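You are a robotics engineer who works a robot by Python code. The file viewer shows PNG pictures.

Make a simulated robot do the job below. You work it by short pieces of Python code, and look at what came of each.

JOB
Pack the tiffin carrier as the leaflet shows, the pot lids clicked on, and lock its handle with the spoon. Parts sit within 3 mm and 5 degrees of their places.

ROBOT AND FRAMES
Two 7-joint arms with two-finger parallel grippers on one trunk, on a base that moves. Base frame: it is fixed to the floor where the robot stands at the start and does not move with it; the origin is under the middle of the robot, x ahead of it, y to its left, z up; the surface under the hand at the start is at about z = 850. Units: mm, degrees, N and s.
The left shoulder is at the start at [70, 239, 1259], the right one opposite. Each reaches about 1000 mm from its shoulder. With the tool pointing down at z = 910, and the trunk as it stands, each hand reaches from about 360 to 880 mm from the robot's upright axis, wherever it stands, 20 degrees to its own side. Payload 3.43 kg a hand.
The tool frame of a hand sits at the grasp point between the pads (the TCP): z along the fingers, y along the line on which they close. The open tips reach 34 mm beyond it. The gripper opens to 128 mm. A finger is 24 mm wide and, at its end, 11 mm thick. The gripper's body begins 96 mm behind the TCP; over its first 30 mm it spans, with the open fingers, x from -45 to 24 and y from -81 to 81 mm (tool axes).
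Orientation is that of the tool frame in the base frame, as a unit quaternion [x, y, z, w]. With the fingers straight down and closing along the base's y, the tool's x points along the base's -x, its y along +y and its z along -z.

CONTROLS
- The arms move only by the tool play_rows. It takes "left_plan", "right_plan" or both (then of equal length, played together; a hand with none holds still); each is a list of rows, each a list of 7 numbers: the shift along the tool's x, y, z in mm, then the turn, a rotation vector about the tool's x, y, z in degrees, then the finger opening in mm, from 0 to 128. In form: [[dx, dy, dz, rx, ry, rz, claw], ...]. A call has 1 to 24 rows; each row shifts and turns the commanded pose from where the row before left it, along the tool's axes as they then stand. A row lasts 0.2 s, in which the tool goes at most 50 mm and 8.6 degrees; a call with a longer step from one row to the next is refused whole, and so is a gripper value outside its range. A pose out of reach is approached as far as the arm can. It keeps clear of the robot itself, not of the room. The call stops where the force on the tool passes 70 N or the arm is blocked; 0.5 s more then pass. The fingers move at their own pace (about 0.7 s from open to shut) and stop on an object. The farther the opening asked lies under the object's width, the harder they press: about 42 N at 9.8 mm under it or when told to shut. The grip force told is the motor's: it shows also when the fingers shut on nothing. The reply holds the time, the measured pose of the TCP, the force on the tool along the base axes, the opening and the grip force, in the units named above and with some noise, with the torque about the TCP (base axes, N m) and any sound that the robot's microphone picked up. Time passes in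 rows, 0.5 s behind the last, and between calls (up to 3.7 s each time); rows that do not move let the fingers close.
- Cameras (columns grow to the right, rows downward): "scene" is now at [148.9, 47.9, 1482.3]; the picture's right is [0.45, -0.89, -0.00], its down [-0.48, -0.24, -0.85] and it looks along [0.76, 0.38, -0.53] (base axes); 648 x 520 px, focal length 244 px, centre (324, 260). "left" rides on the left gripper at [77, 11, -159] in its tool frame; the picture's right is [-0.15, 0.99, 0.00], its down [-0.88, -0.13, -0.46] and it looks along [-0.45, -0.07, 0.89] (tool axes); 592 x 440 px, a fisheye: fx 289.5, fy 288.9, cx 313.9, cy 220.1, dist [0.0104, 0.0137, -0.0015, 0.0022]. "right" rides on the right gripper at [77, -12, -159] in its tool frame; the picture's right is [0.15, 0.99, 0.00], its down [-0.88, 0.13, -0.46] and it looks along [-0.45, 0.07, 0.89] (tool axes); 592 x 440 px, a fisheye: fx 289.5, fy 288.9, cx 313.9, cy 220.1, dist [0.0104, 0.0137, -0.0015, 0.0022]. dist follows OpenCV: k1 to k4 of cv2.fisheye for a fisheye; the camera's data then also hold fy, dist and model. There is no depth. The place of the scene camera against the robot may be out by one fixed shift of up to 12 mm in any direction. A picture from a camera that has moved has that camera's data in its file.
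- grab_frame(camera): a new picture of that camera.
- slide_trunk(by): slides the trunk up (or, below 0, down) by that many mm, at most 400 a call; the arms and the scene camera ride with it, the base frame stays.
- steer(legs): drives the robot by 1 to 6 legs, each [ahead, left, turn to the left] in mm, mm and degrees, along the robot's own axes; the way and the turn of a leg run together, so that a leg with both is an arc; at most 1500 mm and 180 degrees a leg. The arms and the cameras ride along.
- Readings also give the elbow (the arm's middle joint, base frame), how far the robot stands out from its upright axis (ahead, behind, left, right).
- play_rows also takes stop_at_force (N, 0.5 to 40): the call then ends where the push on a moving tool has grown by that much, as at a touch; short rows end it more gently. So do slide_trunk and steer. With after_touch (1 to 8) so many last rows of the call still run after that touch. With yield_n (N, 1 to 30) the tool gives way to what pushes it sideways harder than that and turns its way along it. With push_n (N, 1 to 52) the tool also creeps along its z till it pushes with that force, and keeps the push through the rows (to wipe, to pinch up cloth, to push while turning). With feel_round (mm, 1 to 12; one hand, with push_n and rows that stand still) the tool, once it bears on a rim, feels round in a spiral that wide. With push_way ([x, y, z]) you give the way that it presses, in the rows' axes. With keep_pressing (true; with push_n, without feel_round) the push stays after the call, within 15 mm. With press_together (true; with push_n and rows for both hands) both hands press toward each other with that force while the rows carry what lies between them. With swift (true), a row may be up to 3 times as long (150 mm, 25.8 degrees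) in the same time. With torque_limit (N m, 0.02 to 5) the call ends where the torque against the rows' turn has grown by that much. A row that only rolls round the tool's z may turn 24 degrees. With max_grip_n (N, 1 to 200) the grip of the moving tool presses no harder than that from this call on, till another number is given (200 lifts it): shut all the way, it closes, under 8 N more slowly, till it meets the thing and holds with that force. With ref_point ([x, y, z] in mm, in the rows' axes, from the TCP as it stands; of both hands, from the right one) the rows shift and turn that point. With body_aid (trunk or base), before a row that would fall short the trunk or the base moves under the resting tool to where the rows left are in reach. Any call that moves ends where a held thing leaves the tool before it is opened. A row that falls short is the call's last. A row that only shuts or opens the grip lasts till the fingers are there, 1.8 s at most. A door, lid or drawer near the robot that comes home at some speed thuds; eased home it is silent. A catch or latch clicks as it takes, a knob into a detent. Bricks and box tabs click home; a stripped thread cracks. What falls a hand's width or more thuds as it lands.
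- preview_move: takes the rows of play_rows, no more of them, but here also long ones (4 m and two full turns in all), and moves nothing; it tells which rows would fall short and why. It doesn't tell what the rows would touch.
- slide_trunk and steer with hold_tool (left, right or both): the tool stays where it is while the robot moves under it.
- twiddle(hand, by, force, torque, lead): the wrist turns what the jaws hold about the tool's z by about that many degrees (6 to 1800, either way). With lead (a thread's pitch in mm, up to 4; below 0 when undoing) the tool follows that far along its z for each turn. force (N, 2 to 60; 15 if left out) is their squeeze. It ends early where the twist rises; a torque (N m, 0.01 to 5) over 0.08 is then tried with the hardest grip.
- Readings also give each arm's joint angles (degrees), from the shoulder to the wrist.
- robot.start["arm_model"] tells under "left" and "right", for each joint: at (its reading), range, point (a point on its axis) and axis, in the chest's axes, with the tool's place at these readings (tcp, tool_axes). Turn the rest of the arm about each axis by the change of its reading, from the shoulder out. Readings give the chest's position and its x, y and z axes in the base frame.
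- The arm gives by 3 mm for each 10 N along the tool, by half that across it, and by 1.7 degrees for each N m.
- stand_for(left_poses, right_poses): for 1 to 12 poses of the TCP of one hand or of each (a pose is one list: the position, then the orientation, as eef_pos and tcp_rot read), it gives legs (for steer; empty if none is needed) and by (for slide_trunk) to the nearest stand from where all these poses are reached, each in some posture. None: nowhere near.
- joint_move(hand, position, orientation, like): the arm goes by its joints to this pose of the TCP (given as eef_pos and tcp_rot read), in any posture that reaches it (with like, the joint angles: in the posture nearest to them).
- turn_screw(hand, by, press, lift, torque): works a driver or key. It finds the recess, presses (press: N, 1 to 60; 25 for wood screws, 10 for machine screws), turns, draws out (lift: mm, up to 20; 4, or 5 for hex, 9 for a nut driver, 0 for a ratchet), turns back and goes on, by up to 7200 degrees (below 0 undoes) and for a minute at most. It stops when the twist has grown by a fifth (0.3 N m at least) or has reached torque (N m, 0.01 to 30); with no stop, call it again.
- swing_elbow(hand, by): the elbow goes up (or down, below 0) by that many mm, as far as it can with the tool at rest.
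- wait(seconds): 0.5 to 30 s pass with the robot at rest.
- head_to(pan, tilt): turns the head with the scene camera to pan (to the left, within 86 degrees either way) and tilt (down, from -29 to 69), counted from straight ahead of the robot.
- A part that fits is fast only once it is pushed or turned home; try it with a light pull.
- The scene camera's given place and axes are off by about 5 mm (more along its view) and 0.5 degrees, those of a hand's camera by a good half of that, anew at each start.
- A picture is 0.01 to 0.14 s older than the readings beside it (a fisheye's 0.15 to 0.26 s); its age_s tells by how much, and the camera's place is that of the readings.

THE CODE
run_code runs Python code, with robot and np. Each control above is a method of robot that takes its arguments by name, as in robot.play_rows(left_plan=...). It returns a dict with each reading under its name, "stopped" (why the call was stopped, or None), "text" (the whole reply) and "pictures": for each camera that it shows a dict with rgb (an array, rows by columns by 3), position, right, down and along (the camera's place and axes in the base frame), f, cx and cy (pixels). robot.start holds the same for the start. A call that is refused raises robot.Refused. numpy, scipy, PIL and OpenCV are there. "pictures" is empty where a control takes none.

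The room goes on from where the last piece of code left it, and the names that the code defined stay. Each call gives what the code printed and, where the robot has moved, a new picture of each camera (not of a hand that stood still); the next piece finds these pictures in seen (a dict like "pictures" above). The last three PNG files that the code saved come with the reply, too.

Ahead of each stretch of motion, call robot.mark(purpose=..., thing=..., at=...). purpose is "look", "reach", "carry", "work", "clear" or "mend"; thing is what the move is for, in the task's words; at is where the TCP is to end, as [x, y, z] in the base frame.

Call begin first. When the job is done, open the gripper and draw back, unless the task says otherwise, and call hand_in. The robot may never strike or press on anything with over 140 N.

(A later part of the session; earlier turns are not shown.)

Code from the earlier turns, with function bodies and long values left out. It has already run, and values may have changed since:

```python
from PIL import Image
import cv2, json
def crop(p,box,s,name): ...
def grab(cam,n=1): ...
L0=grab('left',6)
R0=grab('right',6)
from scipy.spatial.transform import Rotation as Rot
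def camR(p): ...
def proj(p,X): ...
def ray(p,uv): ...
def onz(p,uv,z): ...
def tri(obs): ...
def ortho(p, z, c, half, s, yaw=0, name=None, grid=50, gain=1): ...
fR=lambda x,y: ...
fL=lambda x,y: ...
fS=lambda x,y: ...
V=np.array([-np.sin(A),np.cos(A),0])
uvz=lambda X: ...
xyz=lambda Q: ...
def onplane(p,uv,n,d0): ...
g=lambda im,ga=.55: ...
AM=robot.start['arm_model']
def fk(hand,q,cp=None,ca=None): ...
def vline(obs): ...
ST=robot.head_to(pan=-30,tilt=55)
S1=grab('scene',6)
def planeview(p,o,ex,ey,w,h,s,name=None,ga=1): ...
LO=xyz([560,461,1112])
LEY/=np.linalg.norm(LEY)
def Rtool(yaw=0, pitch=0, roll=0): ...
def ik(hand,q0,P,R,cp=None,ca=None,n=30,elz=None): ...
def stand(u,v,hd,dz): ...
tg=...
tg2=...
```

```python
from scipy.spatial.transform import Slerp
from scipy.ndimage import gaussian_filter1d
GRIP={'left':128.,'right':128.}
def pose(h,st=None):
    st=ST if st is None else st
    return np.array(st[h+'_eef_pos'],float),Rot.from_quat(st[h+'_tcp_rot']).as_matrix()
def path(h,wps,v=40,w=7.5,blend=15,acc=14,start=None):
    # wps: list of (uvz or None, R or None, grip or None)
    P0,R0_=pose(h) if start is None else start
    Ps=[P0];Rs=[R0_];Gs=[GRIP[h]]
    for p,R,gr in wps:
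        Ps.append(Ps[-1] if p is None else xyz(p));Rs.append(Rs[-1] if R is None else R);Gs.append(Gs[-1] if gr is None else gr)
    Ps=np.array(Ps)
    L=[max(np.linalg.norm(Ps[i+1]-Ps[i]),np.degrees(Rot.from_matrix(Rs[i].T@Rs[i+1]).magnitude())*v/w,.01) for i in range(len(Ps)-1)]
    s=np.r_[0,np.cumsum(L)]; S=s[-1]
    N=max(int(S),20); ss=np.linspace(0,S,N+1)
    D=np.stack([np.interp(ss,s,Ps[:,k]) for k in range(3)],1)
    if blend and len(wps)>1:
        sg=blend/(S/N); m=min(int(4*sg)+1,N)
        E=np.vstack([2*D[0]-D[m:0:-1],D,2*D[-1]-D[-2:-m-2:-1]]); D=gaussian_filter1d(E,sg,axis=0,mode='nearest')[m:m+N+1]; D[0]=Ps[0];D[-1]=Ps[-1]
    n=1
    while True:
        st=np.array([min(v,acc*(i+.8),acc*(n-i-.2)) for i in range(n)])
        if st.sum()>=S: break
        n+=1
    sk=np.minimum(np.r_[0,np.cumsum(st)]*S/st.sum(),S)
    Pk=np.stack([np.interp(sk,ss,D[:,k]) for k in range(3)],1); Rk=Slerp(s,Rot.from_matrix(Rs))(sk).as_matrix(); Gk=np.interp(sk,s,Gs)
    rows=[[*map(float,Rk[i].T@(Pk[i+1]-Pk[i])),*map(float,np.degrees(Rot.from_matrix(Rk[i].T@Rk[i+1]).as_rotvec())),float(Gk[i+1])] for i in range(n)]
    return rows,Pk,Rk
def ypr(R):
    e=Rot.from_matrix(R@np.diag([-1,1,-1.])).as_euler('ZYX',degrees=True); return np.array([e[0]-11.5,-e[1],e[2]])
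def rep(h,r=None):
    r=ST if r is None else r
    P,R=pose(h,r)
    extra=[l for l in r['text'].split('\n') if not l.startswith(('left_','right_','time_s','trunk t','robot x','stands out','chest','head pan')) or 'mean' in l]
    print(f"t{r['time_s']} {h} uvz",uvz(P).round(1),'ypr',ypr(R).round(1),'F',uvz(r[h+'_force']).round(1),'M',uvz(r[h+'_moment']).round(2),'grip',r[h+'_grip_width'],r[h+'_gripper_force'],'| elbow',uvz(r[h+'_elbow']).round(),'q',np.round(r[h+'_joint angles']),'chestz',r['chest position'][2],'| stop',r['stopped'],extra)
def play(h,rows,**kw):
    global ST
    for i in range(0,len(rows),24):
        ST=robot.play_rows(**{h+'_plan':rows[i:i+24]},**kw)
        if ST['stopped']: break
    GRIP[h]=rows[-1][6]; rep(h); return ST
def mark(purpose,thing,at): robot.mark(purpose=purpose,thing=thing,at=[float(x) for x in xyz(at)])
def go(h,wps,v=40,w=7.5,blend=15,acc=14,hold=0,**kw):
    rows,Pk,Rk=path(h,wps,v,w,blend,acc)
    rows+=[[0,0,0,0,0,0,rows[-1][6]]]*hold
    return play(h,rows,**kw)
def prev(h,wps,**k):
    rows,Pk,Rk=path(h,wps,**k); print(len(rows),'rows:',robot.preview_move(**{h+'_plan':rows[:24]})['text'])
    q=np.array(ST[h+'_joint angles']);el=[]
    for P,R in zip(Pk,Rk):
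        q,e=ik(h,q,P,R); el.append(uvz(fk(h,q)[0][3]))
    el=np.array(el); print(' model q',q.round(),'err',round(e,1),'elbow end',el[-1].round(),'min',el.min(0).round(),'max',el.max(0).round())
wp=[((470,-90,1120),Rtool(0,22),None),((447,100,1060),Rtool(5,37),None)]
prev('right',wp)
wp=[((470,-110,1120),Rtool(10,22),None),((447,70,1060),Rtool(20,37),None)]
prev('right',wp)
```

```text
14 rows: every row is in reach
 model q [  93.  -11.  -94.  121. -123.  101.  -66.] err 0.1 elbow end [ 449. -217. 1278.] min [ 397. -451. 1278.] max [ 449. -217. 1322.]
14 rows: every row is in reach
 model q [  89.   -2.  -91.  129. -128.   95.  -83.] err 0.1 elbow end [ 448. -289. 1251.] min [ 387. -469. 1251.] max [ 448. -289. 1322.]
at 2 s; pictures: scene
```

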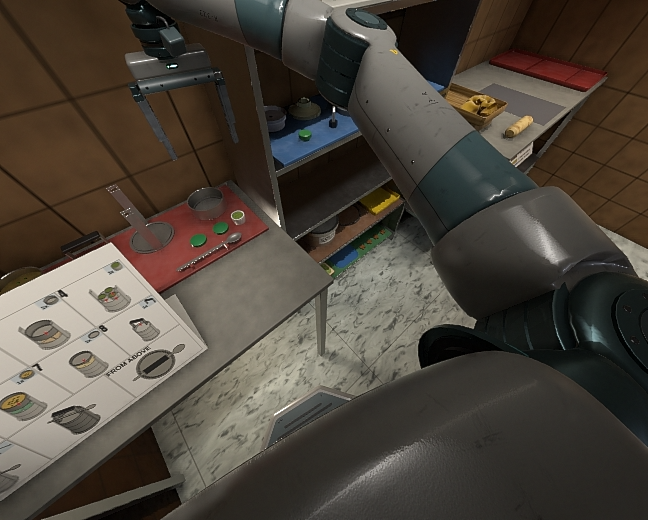

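```python
wp=[((470,-100,1120),Rtool(3,22),None),((445,90,1060),Rtool(8,37),None)]
mark('look','leaflet',wp[-1][0]); go('right',wp)
R1=grab('right',8)
planeview(R1,LO,-V,LEY,425,305,3.6,'a.png',1);
```

```text
t5.7 right uvz [ 444.6   91.5 1058.9] ypr [ 8.3 36.9 -0.1] F [-0.5 -0.4  0.4] M [ 0.05 -0.02 -0.06] grip 128.1 0.1 | elbow [ 449. -228. 1293.] q [  95.  -10.  -95.  124. -123.   98.  -66.] chestz 1257.9 | stop None ["right joints allow a turn about the tool's z of: [250.0, -120.0]"]
at 6 s; pictures: scene, right, a.png
```

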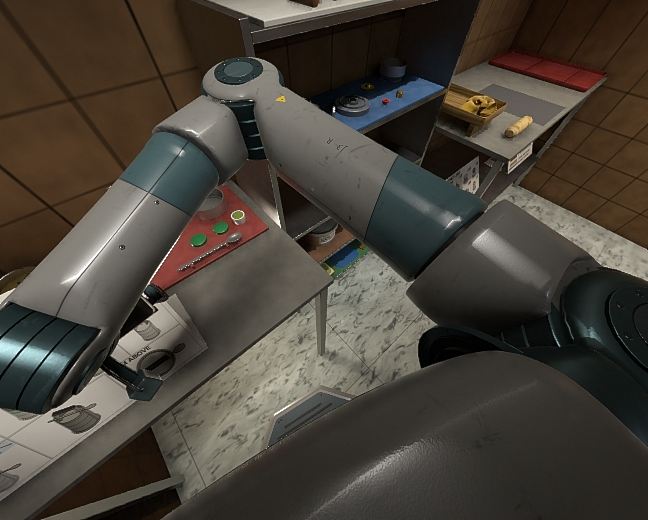

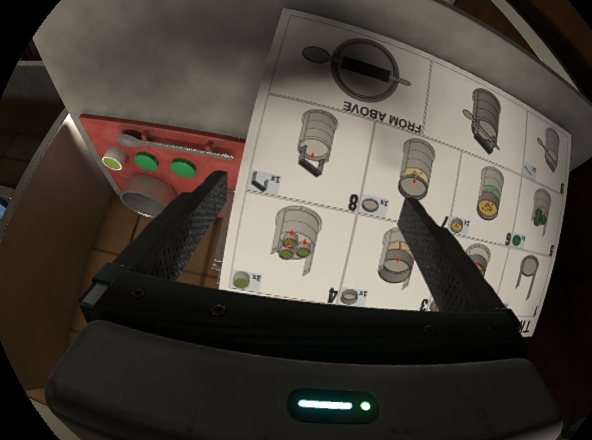

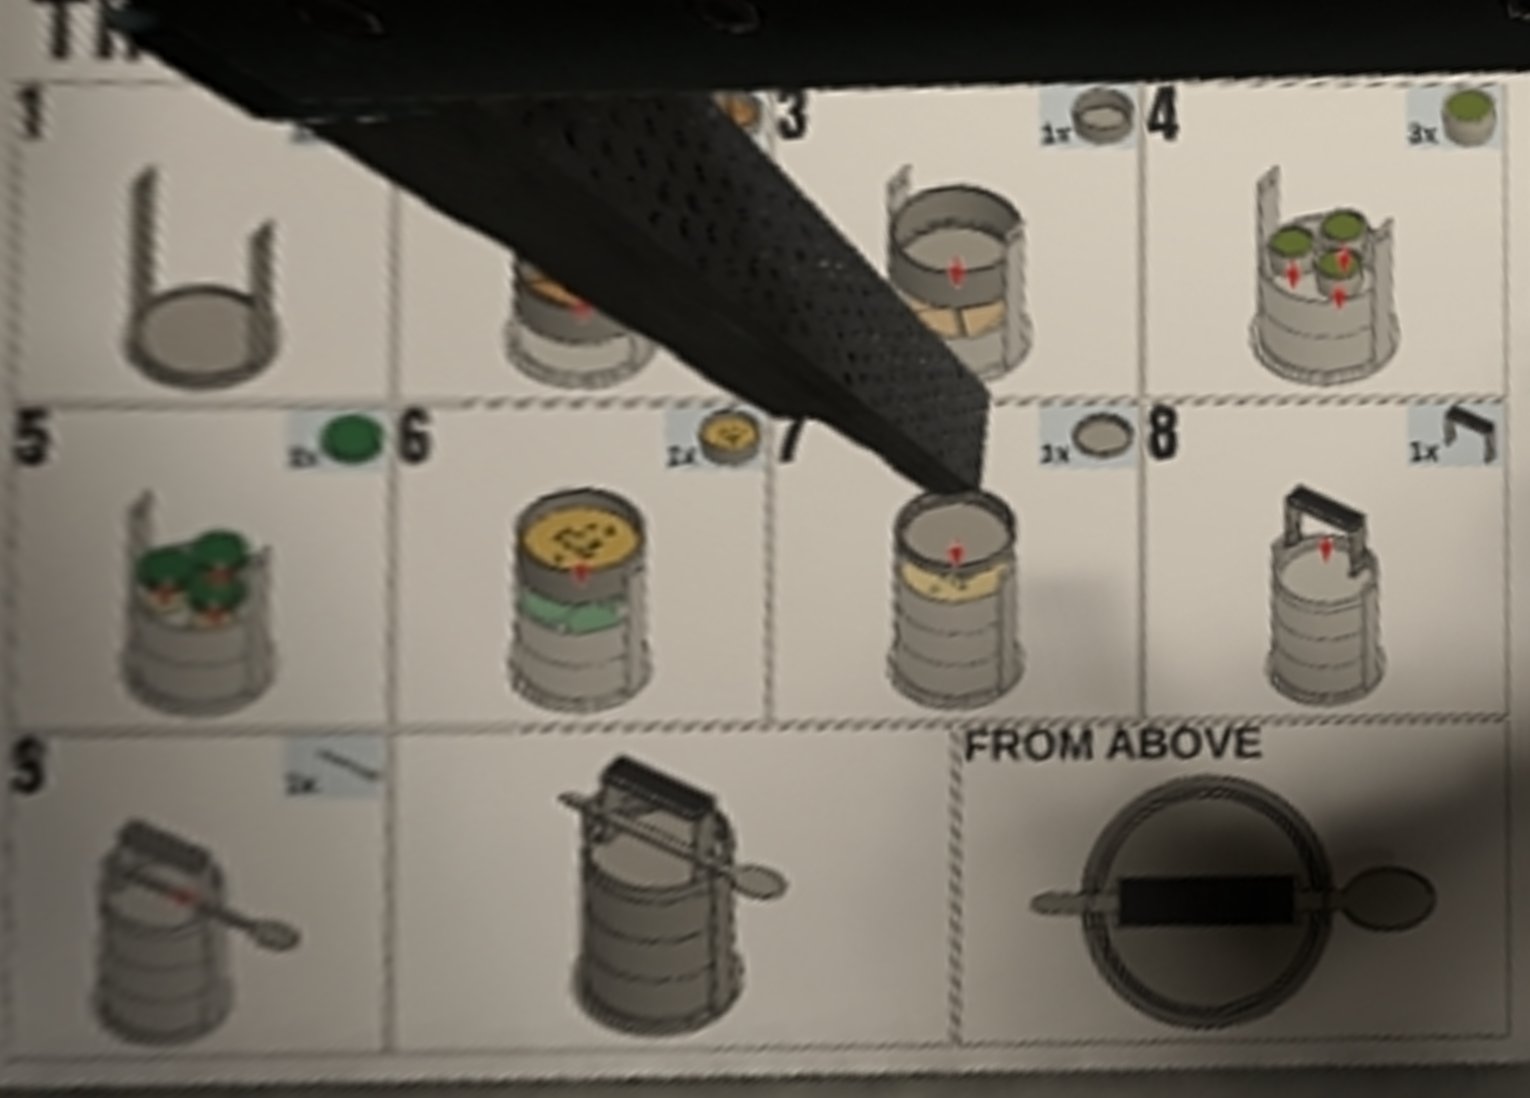

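```python
R1=grab('right',24)
Rf=dict(R1); Rf['rgb']=np.mean(R1['all'],0).astype(np.float32)
def pv(p,o,ex,ey,w,h,s):
    jj,ii=np.meshgrid((np.arange(int(w*s))+.5)/s,(np.arange(int(h*s))+.5)/s)
    X=np.asarray(o,float)+jj[...,None]*ex+ii[...,None]*ey
    uv=proj(p,X).astype(np.float32)-.5
    return cv2.remap(p['rgb'].astype(np.float32),uv[...,0],uv[...,1],cv2.INTER_LANCZOS4)
def sv(im,name,ga=1,sharp=0):
    im=np.clip(im,0,None)**ga
    if sharp: im=im+1.0*(im-cv2.GaussianBlur(im,(0,0),sharp))
    lo,hi=np.percentile(im,[.2,99.8]); im=np.clip((im-lo)/(hi-lo)*255,0,255).astype(np.uint8); Image.fromarray(im).save(name); return im
def lv(x,y,w,h,s): return pv(Rf,LO-V*x/3.6+LEY*y/3.6,-V,LEY,w/3.6,h/3.6,3.6*s)
sv(lv(1000,750,480,300,3),'a.png',.4,6)
a=lv(1220,150,210,250,4);b=lv(1220,470,210,250,4)
sv(np.hstack([a,b]),'b.png',.8,8)
sv(lv(540,740,270,310,3.5),'c.png',.6,8);
```

```text
at 6 s; pictures: a.png, b.png, c.png
```

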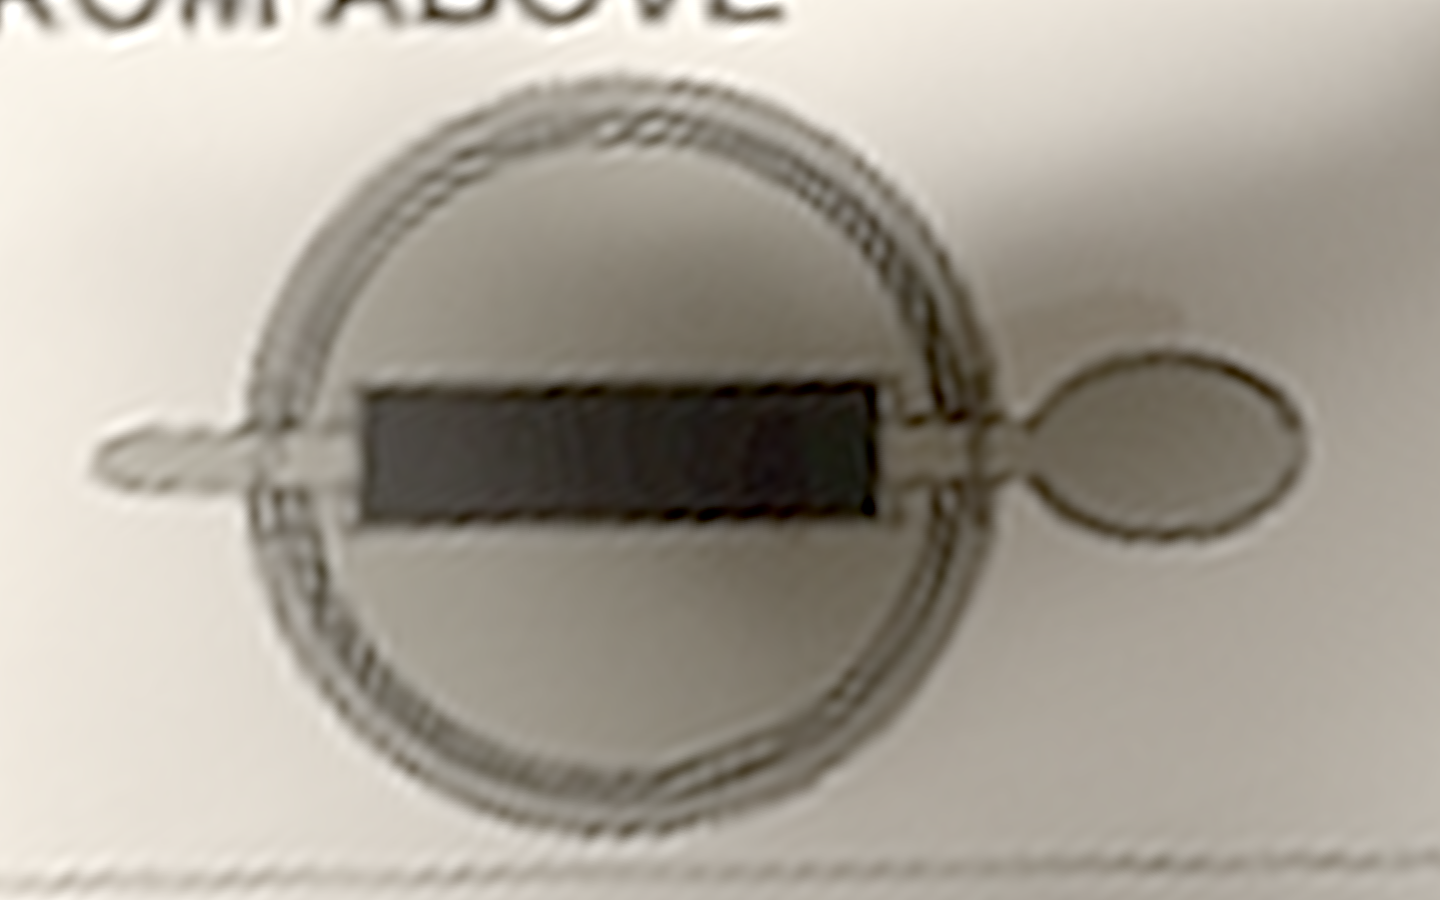

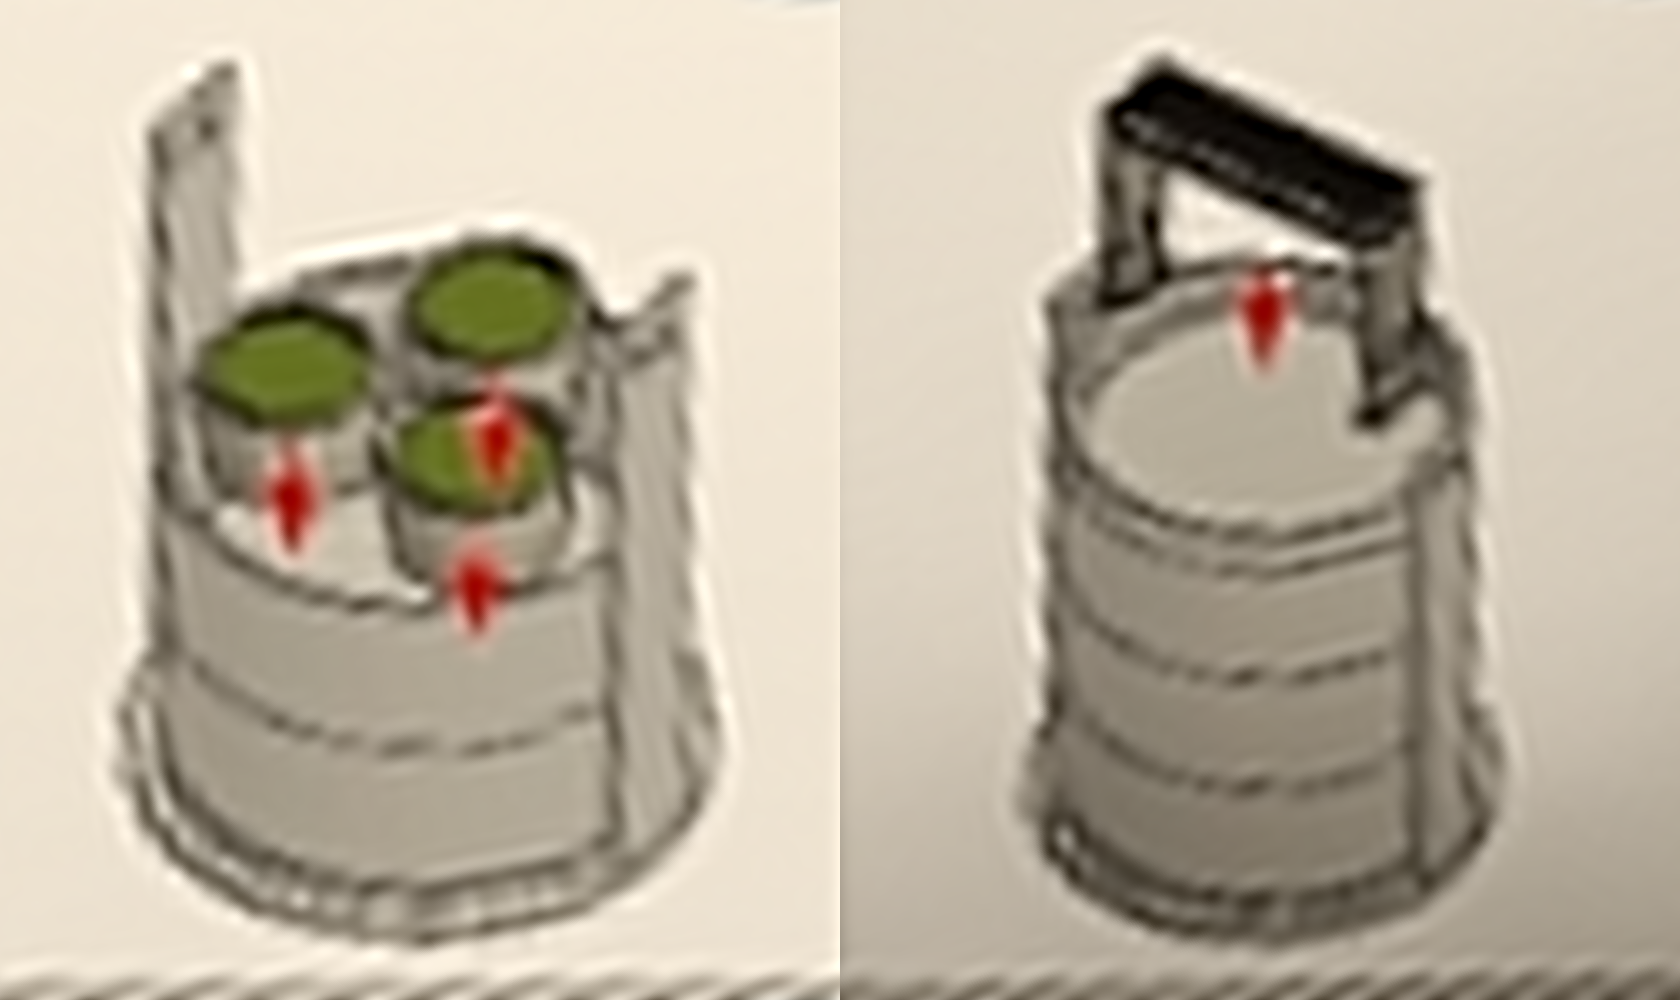

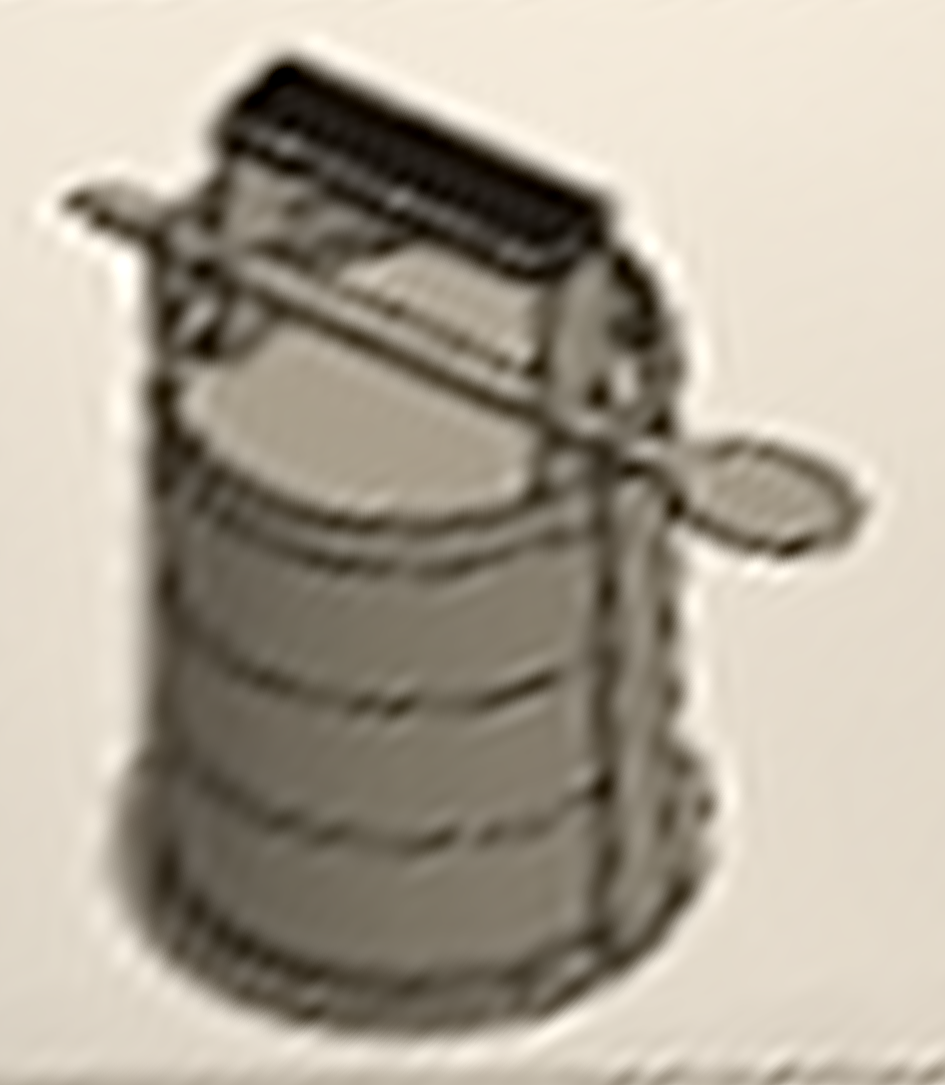

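```python
wp=[((400,-200,1020),Rtool(28,37),None)]
prev('right',wp)
mark('clear','leaflet',wp[-1][0]); go('right',wp)
VIEWS=[]
def snap(cam='left',n=6):
    p=grab(cam,n); del p['all']; p['tool']=pose(cam) if cam!='scene' else None; p['cam']=cam; p['t']=ST['time_s']; VIEWS.append(p); return p
L0['tool']=pose('left',robot.start); L0['cam']='left'; VIEWS.append(L0)
mark('reach','bread tin',(743,122,1195))
ST=robot.steer(legs=[[96,-111,0]]); rep('left'); print(ST['robot x, y, heading'],ST['stands out'])
L1=snap()
```

```text
10 rows: right hand would fall short: row 5, 6, 7, 8, 9, 10 (row 5: joint 4 at its end (1 is at the shoulder); short by 11.0 mm and 1.0 degrees; the last pose is in reach with the trunk moved by 150.0 mm; with body_aid the robot looks for a place from which the rows are in reach)
 model q [  96.   48. -111.  144. -139.   67. -103.] err 69.0 elbow end [ 260. -602. 1281.] min [ 260. -602. 1281.] max [ 448. -232. 1292.]
t7.2 right uvz [ 424.7  -45.7 1042.5] ypr [17.3 36.8 -0.1] F [-0.2  0.5 -0.1] M [-0.02  0.01  0.02] grip 128.1 0.2 | elbow [ 425. -392. 1290.] q [  95.   12. -100.  144. -131.   91.  -74.] chestz 1257.9 | stop None ['right hand out of reach, approached as far as the arm can: row 5 (row 5: joint 4 at its end (1 is at the shoulder); short by 11.0 mm and 1.0 degrees)', "right joints allow a turn about the tool's z of: [270.0, -150.0]"]
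t9.4 left uvz [ 749.   125.6 1196. ] ypr [-11.5  -0.1  -0.2] F [ 0.4 -0.7  0.2] M [ 0.01  0.04 -0.01] grip 128.2 0.0 | elbow [ 535.  345. 1290.] q [  93.   52.  -67.   92.   93. -115.   41.] chestz 1258.7 | stop None []
[94.7, -109.5, 0.1] [672.0, 299.0, 641.0, 375.0]
at 9 s; pictures: scene, right, left
```

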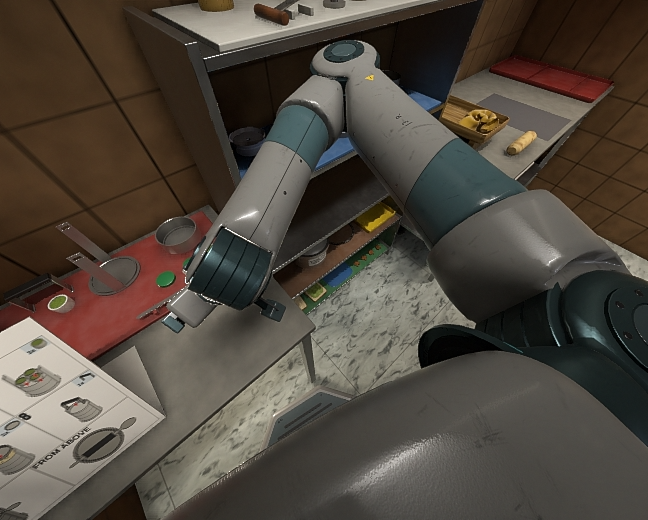

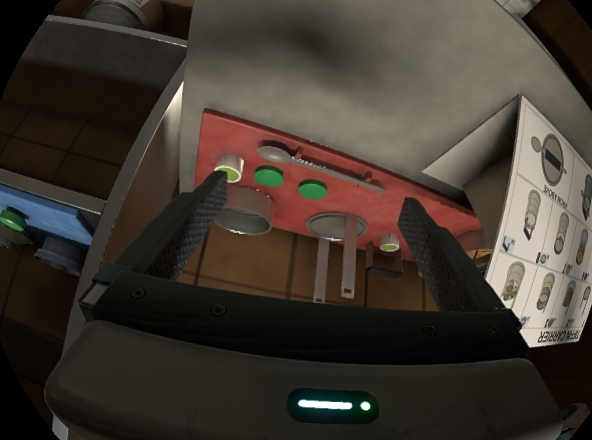

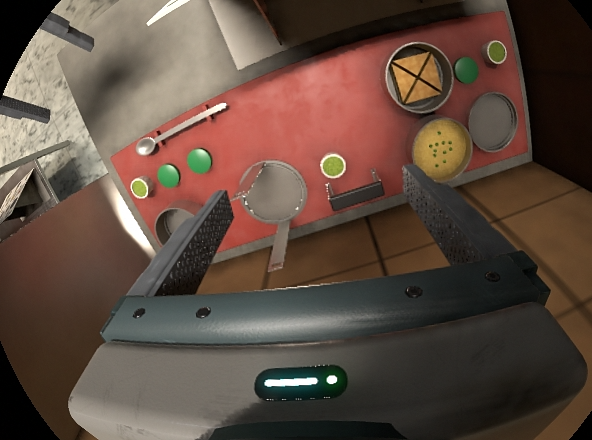

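```python
R2=snap('right',8)
mark('reach','bread tin',(749,125,1196))
ST=robot.slide_trunk(by=110,hold_tool='both'); rep('left'); rep('right'); print(ST['stands out'])
ST=robot.head_to(pan=25,tilt=40)
crop(g(R2['rgb'],.7)[::-1,::-1],(592-420,440-315,592-200,440-130),6,'a.png')
crop(L1,(110,90,400,280),5,'b.png')
crop(L1,(370,20,540,190),6,'c.png')
```

```text
t11.5 left uvz [ 749.4  124.4 1194.3] ypr [-11.5  -0.2  -0.1] F [-0.5 -0.5  0.8] M [ 0.01 -0.    0.  ] grip 128.2 0.1 | elbow [ 522.  362. 1348.] q [  84.   54.  -70.   97.   88. -105.   41.] chestz 1367.5 | stop None []
t11.5 right uvz [ 496.1 -171.4 1041. ] ypr [17.2 36.9 -0.1] F [ 0.3 -0.2  0.3] M [-0.01  0.    0.02] grip 128.1 0.0 | elbow [ 494. -516. 1305.] q [  83.   11. -113.  140. -149.   90.  -74.] chestz 1367.5 | stop None []
[670.0, 299.0, 654.0, 380.0]
at 13 s; pictures: scene, a.png, b.png, c.png
```

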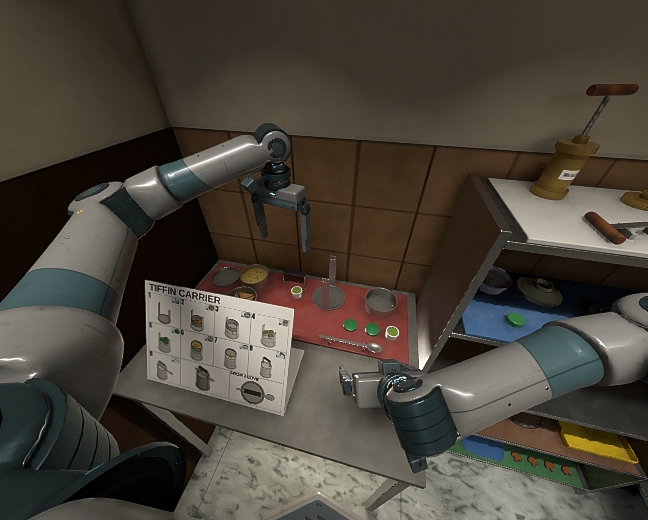

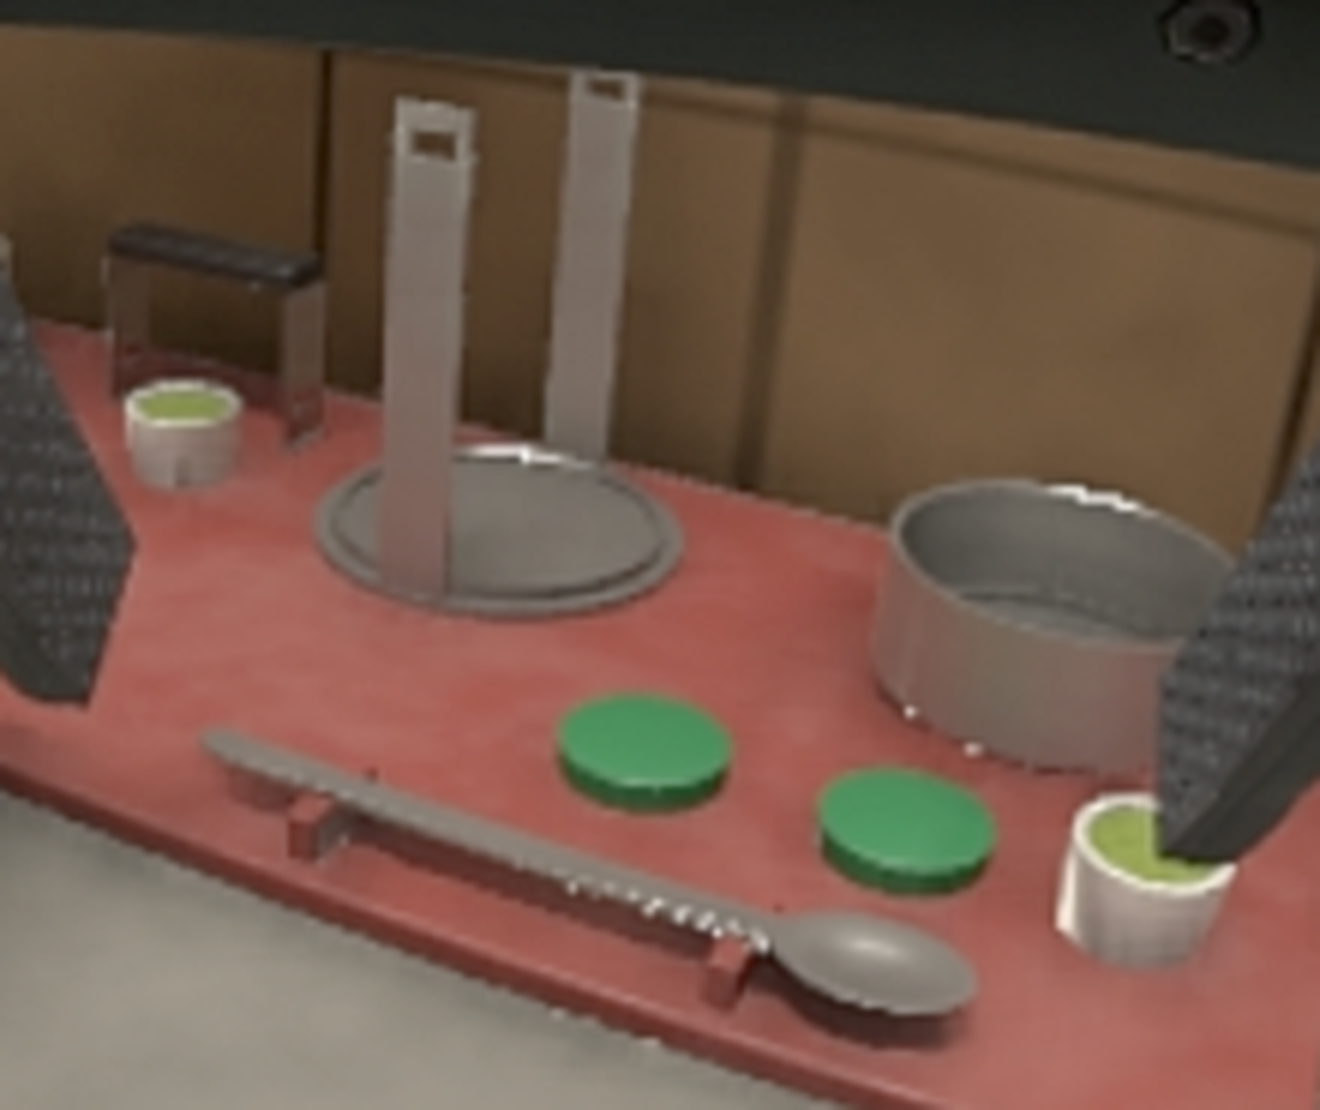

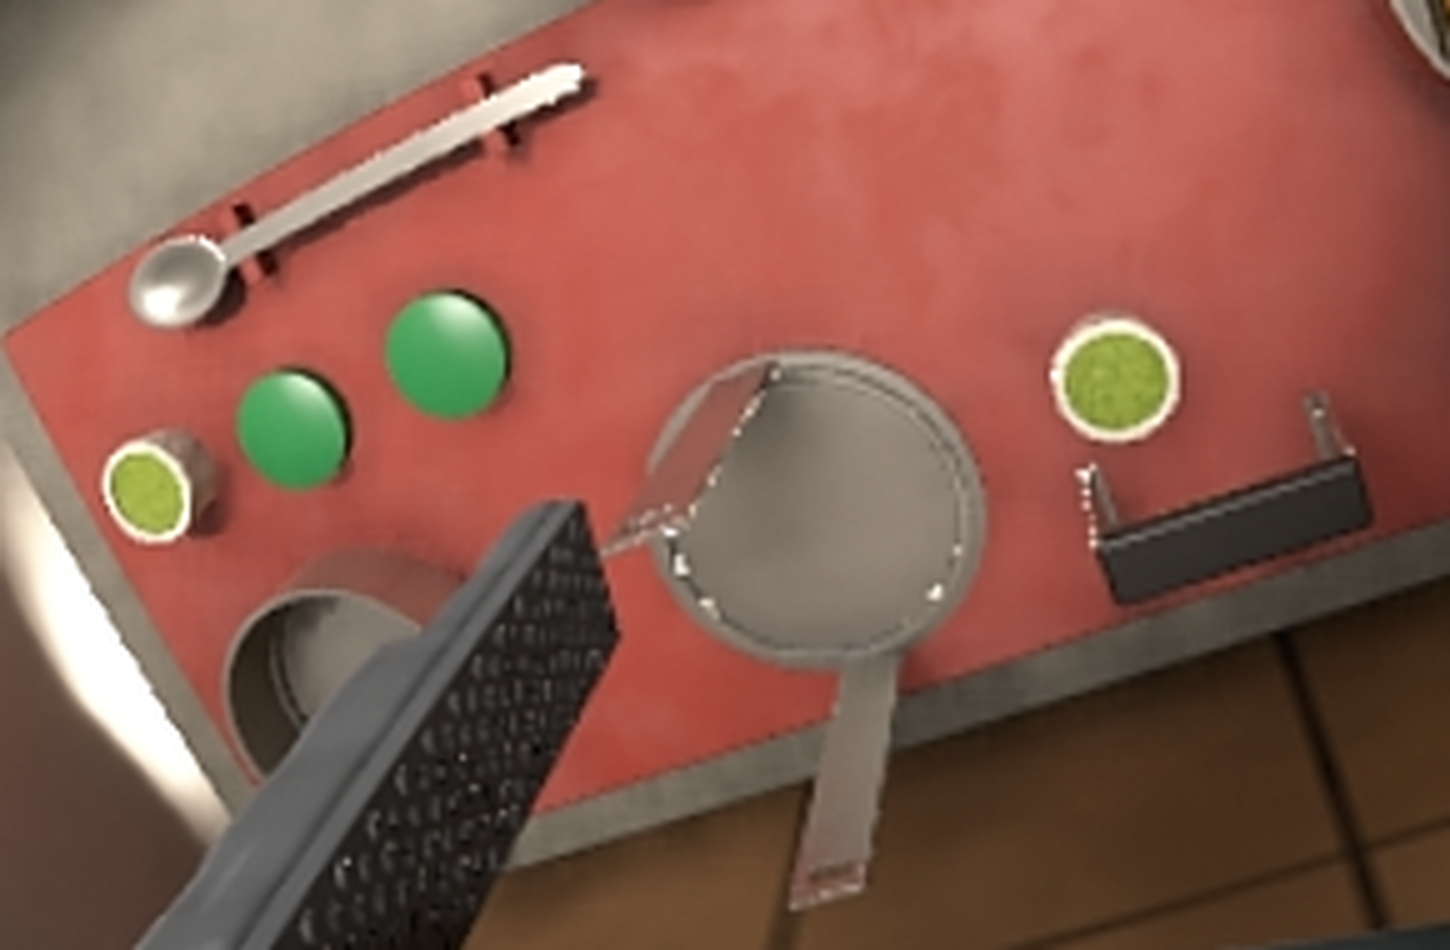

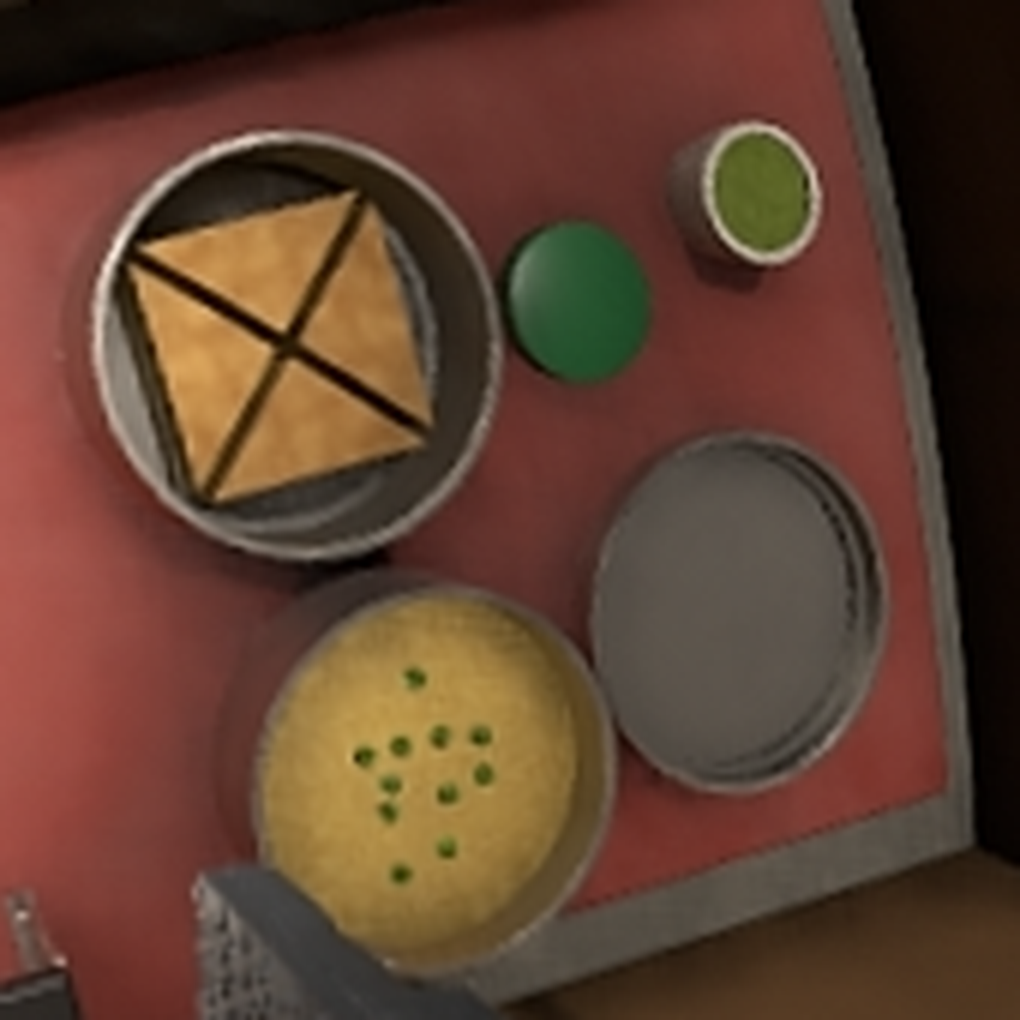

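```python
L2=snap(); R3=snap('right',8)
def gop(h,wps,**k):
    kk={a:b for a,b in k.items() if a in('v','w','blend','acc')}
    rows,Pk,Rk=path(h,wps,**kk)
    idx=np.unique(np.linspace(0,len(Pk)-1,min(len(Pk),25)).round().astype(int))
    pr=[[*map(float,Rk[a].T@(Pk[b]-Pk[a])),*map(float,np.degrees(Rot.from_matrix(Rk[a].T@Rk[b]).as_rotvec())),rows[b-1][6]] for a,b in zip(idx[:-1],idx[1:])]
    t=robot.preview_move(**{h+'_plan':pr})['text']
    if not t.startswith('every row is in reach'): raise RuntimeError(t)
    return go(h,wps,**k)
wp=[((722,285,1090),Rtool(),None),((717,310,985),Rtool(),None)]
mark('reach','bread tin',(717,310,915)); gop('left',wp,blend=30)
L3=snap(); print(ST['stands out'])
```

```text
t16.3 left uvz [715.5 308.8 987. ] ypr [-0.2  0.   0.1] F [ 0.6  0.2 -0.5] M [ 0.02 -0.05 -0.01] grip 128.2 0.0 | elbow [ 413.  449. 1299.] q [ 62.  72. -75.  92.  81. -78.  32.] chestz 1367.8 | stop None ["left joints allow a turn about the tool's z of: [200.0, -140.0]"]
[593.0, 299.0, 710.0, 380.0]
at 16 s; pictures: scene, left
```

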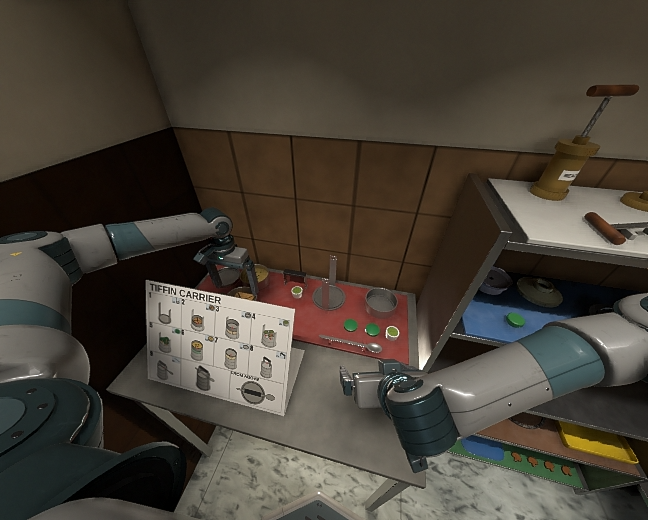

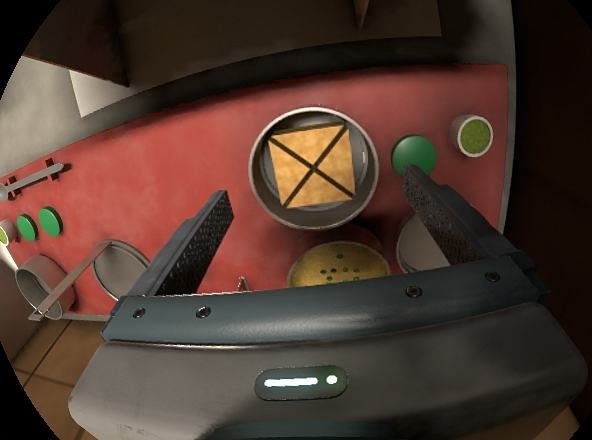

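```python
for i in range(4):
    p=robot.grab_frame(camera='left')['pictures']['left']; print(p['position'],np.round(p['along'],4).tolist(),p['age_s'])
R0['tool']=pose('right',robot.start);R0['cam']='right'
for p in [L0,L1,L2,L3,R0,R2,R3]:
    P_,R_=p['tool']; print(R_.T@(p['position']-P_), np.degrees(Rot.from_matrix(camR(p)@R_).as_rotvec()))
crop(L3,(230,90,520,300),5,'a.png')
```

```text
[ 561.6  440.1 1147.2] [0.4559, 0.0242, -0.8896] 0.243
[ 561.6  440.1 1147.2] [0.4559, 0.0242, -0.8896] 0.243
[ 561.6  440.1 1147.2] [0.4559, 0.0242, -0.8896] 0.243
[ 561.6  440.1 1147.2] [0.4559, 0.0242, -0.8896] 0.243
[  76.12   12.18 -159.77] [ 20.15  23.28 -96.41]
[  76.52   11.06 -160.89] [ 20.04  23.23 -96.42]
[  75.72   10.78 -161.07] [ 20.12  23.16 -96.37]
[  77.48   10.44 -160.19] [ 20.04  23.32 -96.18]
[  77.78  -10.66 -158.1 ] [ 22.28  19.29 -79.86]
[  77.66   -9.59 -160.69] [ 22.37  19.4  -79.95]
[  79.17  -11.07 -160.58] [ 22.29  19.31 -79.89]
at 16 s; pictures: a.png
```

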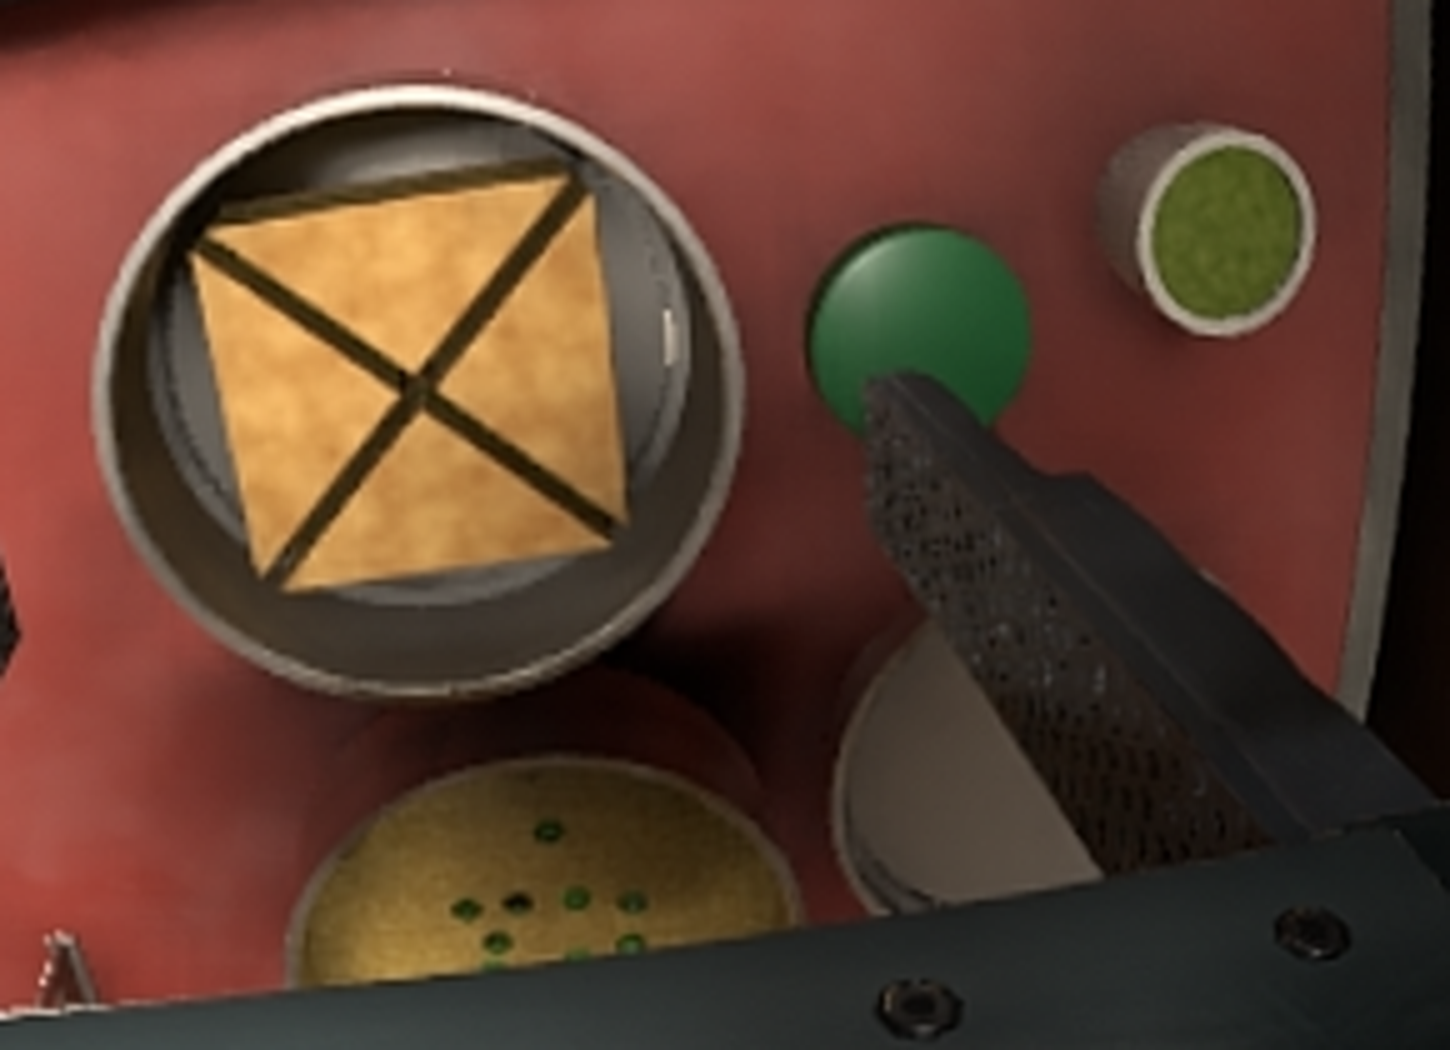

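```python
MT={'left':[],'right':[]}
def addmt(h,p,tool):
    P_,R_=tool; MT[h].append(np.r_[R_.T@(p['position']-P_),Rot.from_matrix(camR(p)@R_).as_rotvec()])
for p in [L0,L1,L2,L3,R0,R2,R3]: addmt(p['cam'],p,p['tool'])
def toolfrom(h,p):
    m=np.mean(MT[h],0); R_=camR(p).T@Rot.from_rotvec(m[3:]).as_matrix(); return p['position']-R_@m[:3],R_
def zoom(p,c,half,s,pts=(),ga=1,lines=()):
    hw,hh=half if hasattr(half,'__len__') else (half,half)
    x0,y0=int(c[0]-hw),int(c[1]-hh)
    jj,ii=np.meshgrid((np.arange(int(2*hw*s))+.5)/s+x0-.5,(np.arange(int(2*hh*s))+.5)/s+y0-.5)
    im=g(cv2.remap(p['rgb'],jj.astype(np.float32),ii.astype(np.float32),cv2.INTER_CUBIC),ga).copy()
    for x in range(x0+(-x0)%10,int(x0+2*hw),10): cv2.line(im,(int((x-x0)*s),0),(int((x-x0)*s),8),(255,255,0)); cv2.putText(im,str(x),(int((x-x0)*s)+2,20),0,.4,(255,255,0))
    for y in range(y0+(-y0)%10,int(y0+2*hh),10): cv2.line(im,(0,int((y-y0)*s)),(8,int((y-y0)*s)),(255,255,0)); cv2.putText(im,str(y),(10,int((y-y0)*s)+4),0,.4,(255,255,0))
    for q in np.reshape(pts,(-1,2)): cv2.circle(im,(int((q[0]-x0)*s),int((q[1]-y0)*s)),1,(0,255,255),-1)
    for l in lines: cv2.polylines(im,[(((np.array(l)-[x0,y0])*s-.5)*16).astype(np.int32)],False,(0,255,255),1,cv2.LINE_AA,4)
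    return im
def save(im,n): Image.fromarray(im).save(n)
P_,R_=toolfrom('left',L1)
cs=np.array([[x,y,34] for x in(-12,12) for y in(-75,-64,64,75)])
q=proj(L1,P_+cs@R_.T)
save(np.hstack([zoom(L3,(215,215),35,10,q,.6),zoom(L1,(420,190),35,10,q,.6)]),'a.png')
save(np.hstack([zoom(L0,(215,215),35,10,q,.6),zoom(L3,(420,190),35,10,q,.6)]),'b.png')
print(np.c_[cs,q])
```

```text
[[-12.   -75.    34.   221.33 220.54]
 [-12.   -64.    34.   234.29 218.7 ]
 [-12.    64.    34.   401.15 196.44]
 [-12.    75.    34.   414.97 194.72]
 [ 12.   -75.    34.   212.78 192.45]
 [ 12.   -64.    34.   226.15 190.15]
 [ 12.    64.    34.   400.19 165.88]
 [ 12.    75.    34.   414.61 164.33]]
at 16 s; pictures: a.png, b.png
```

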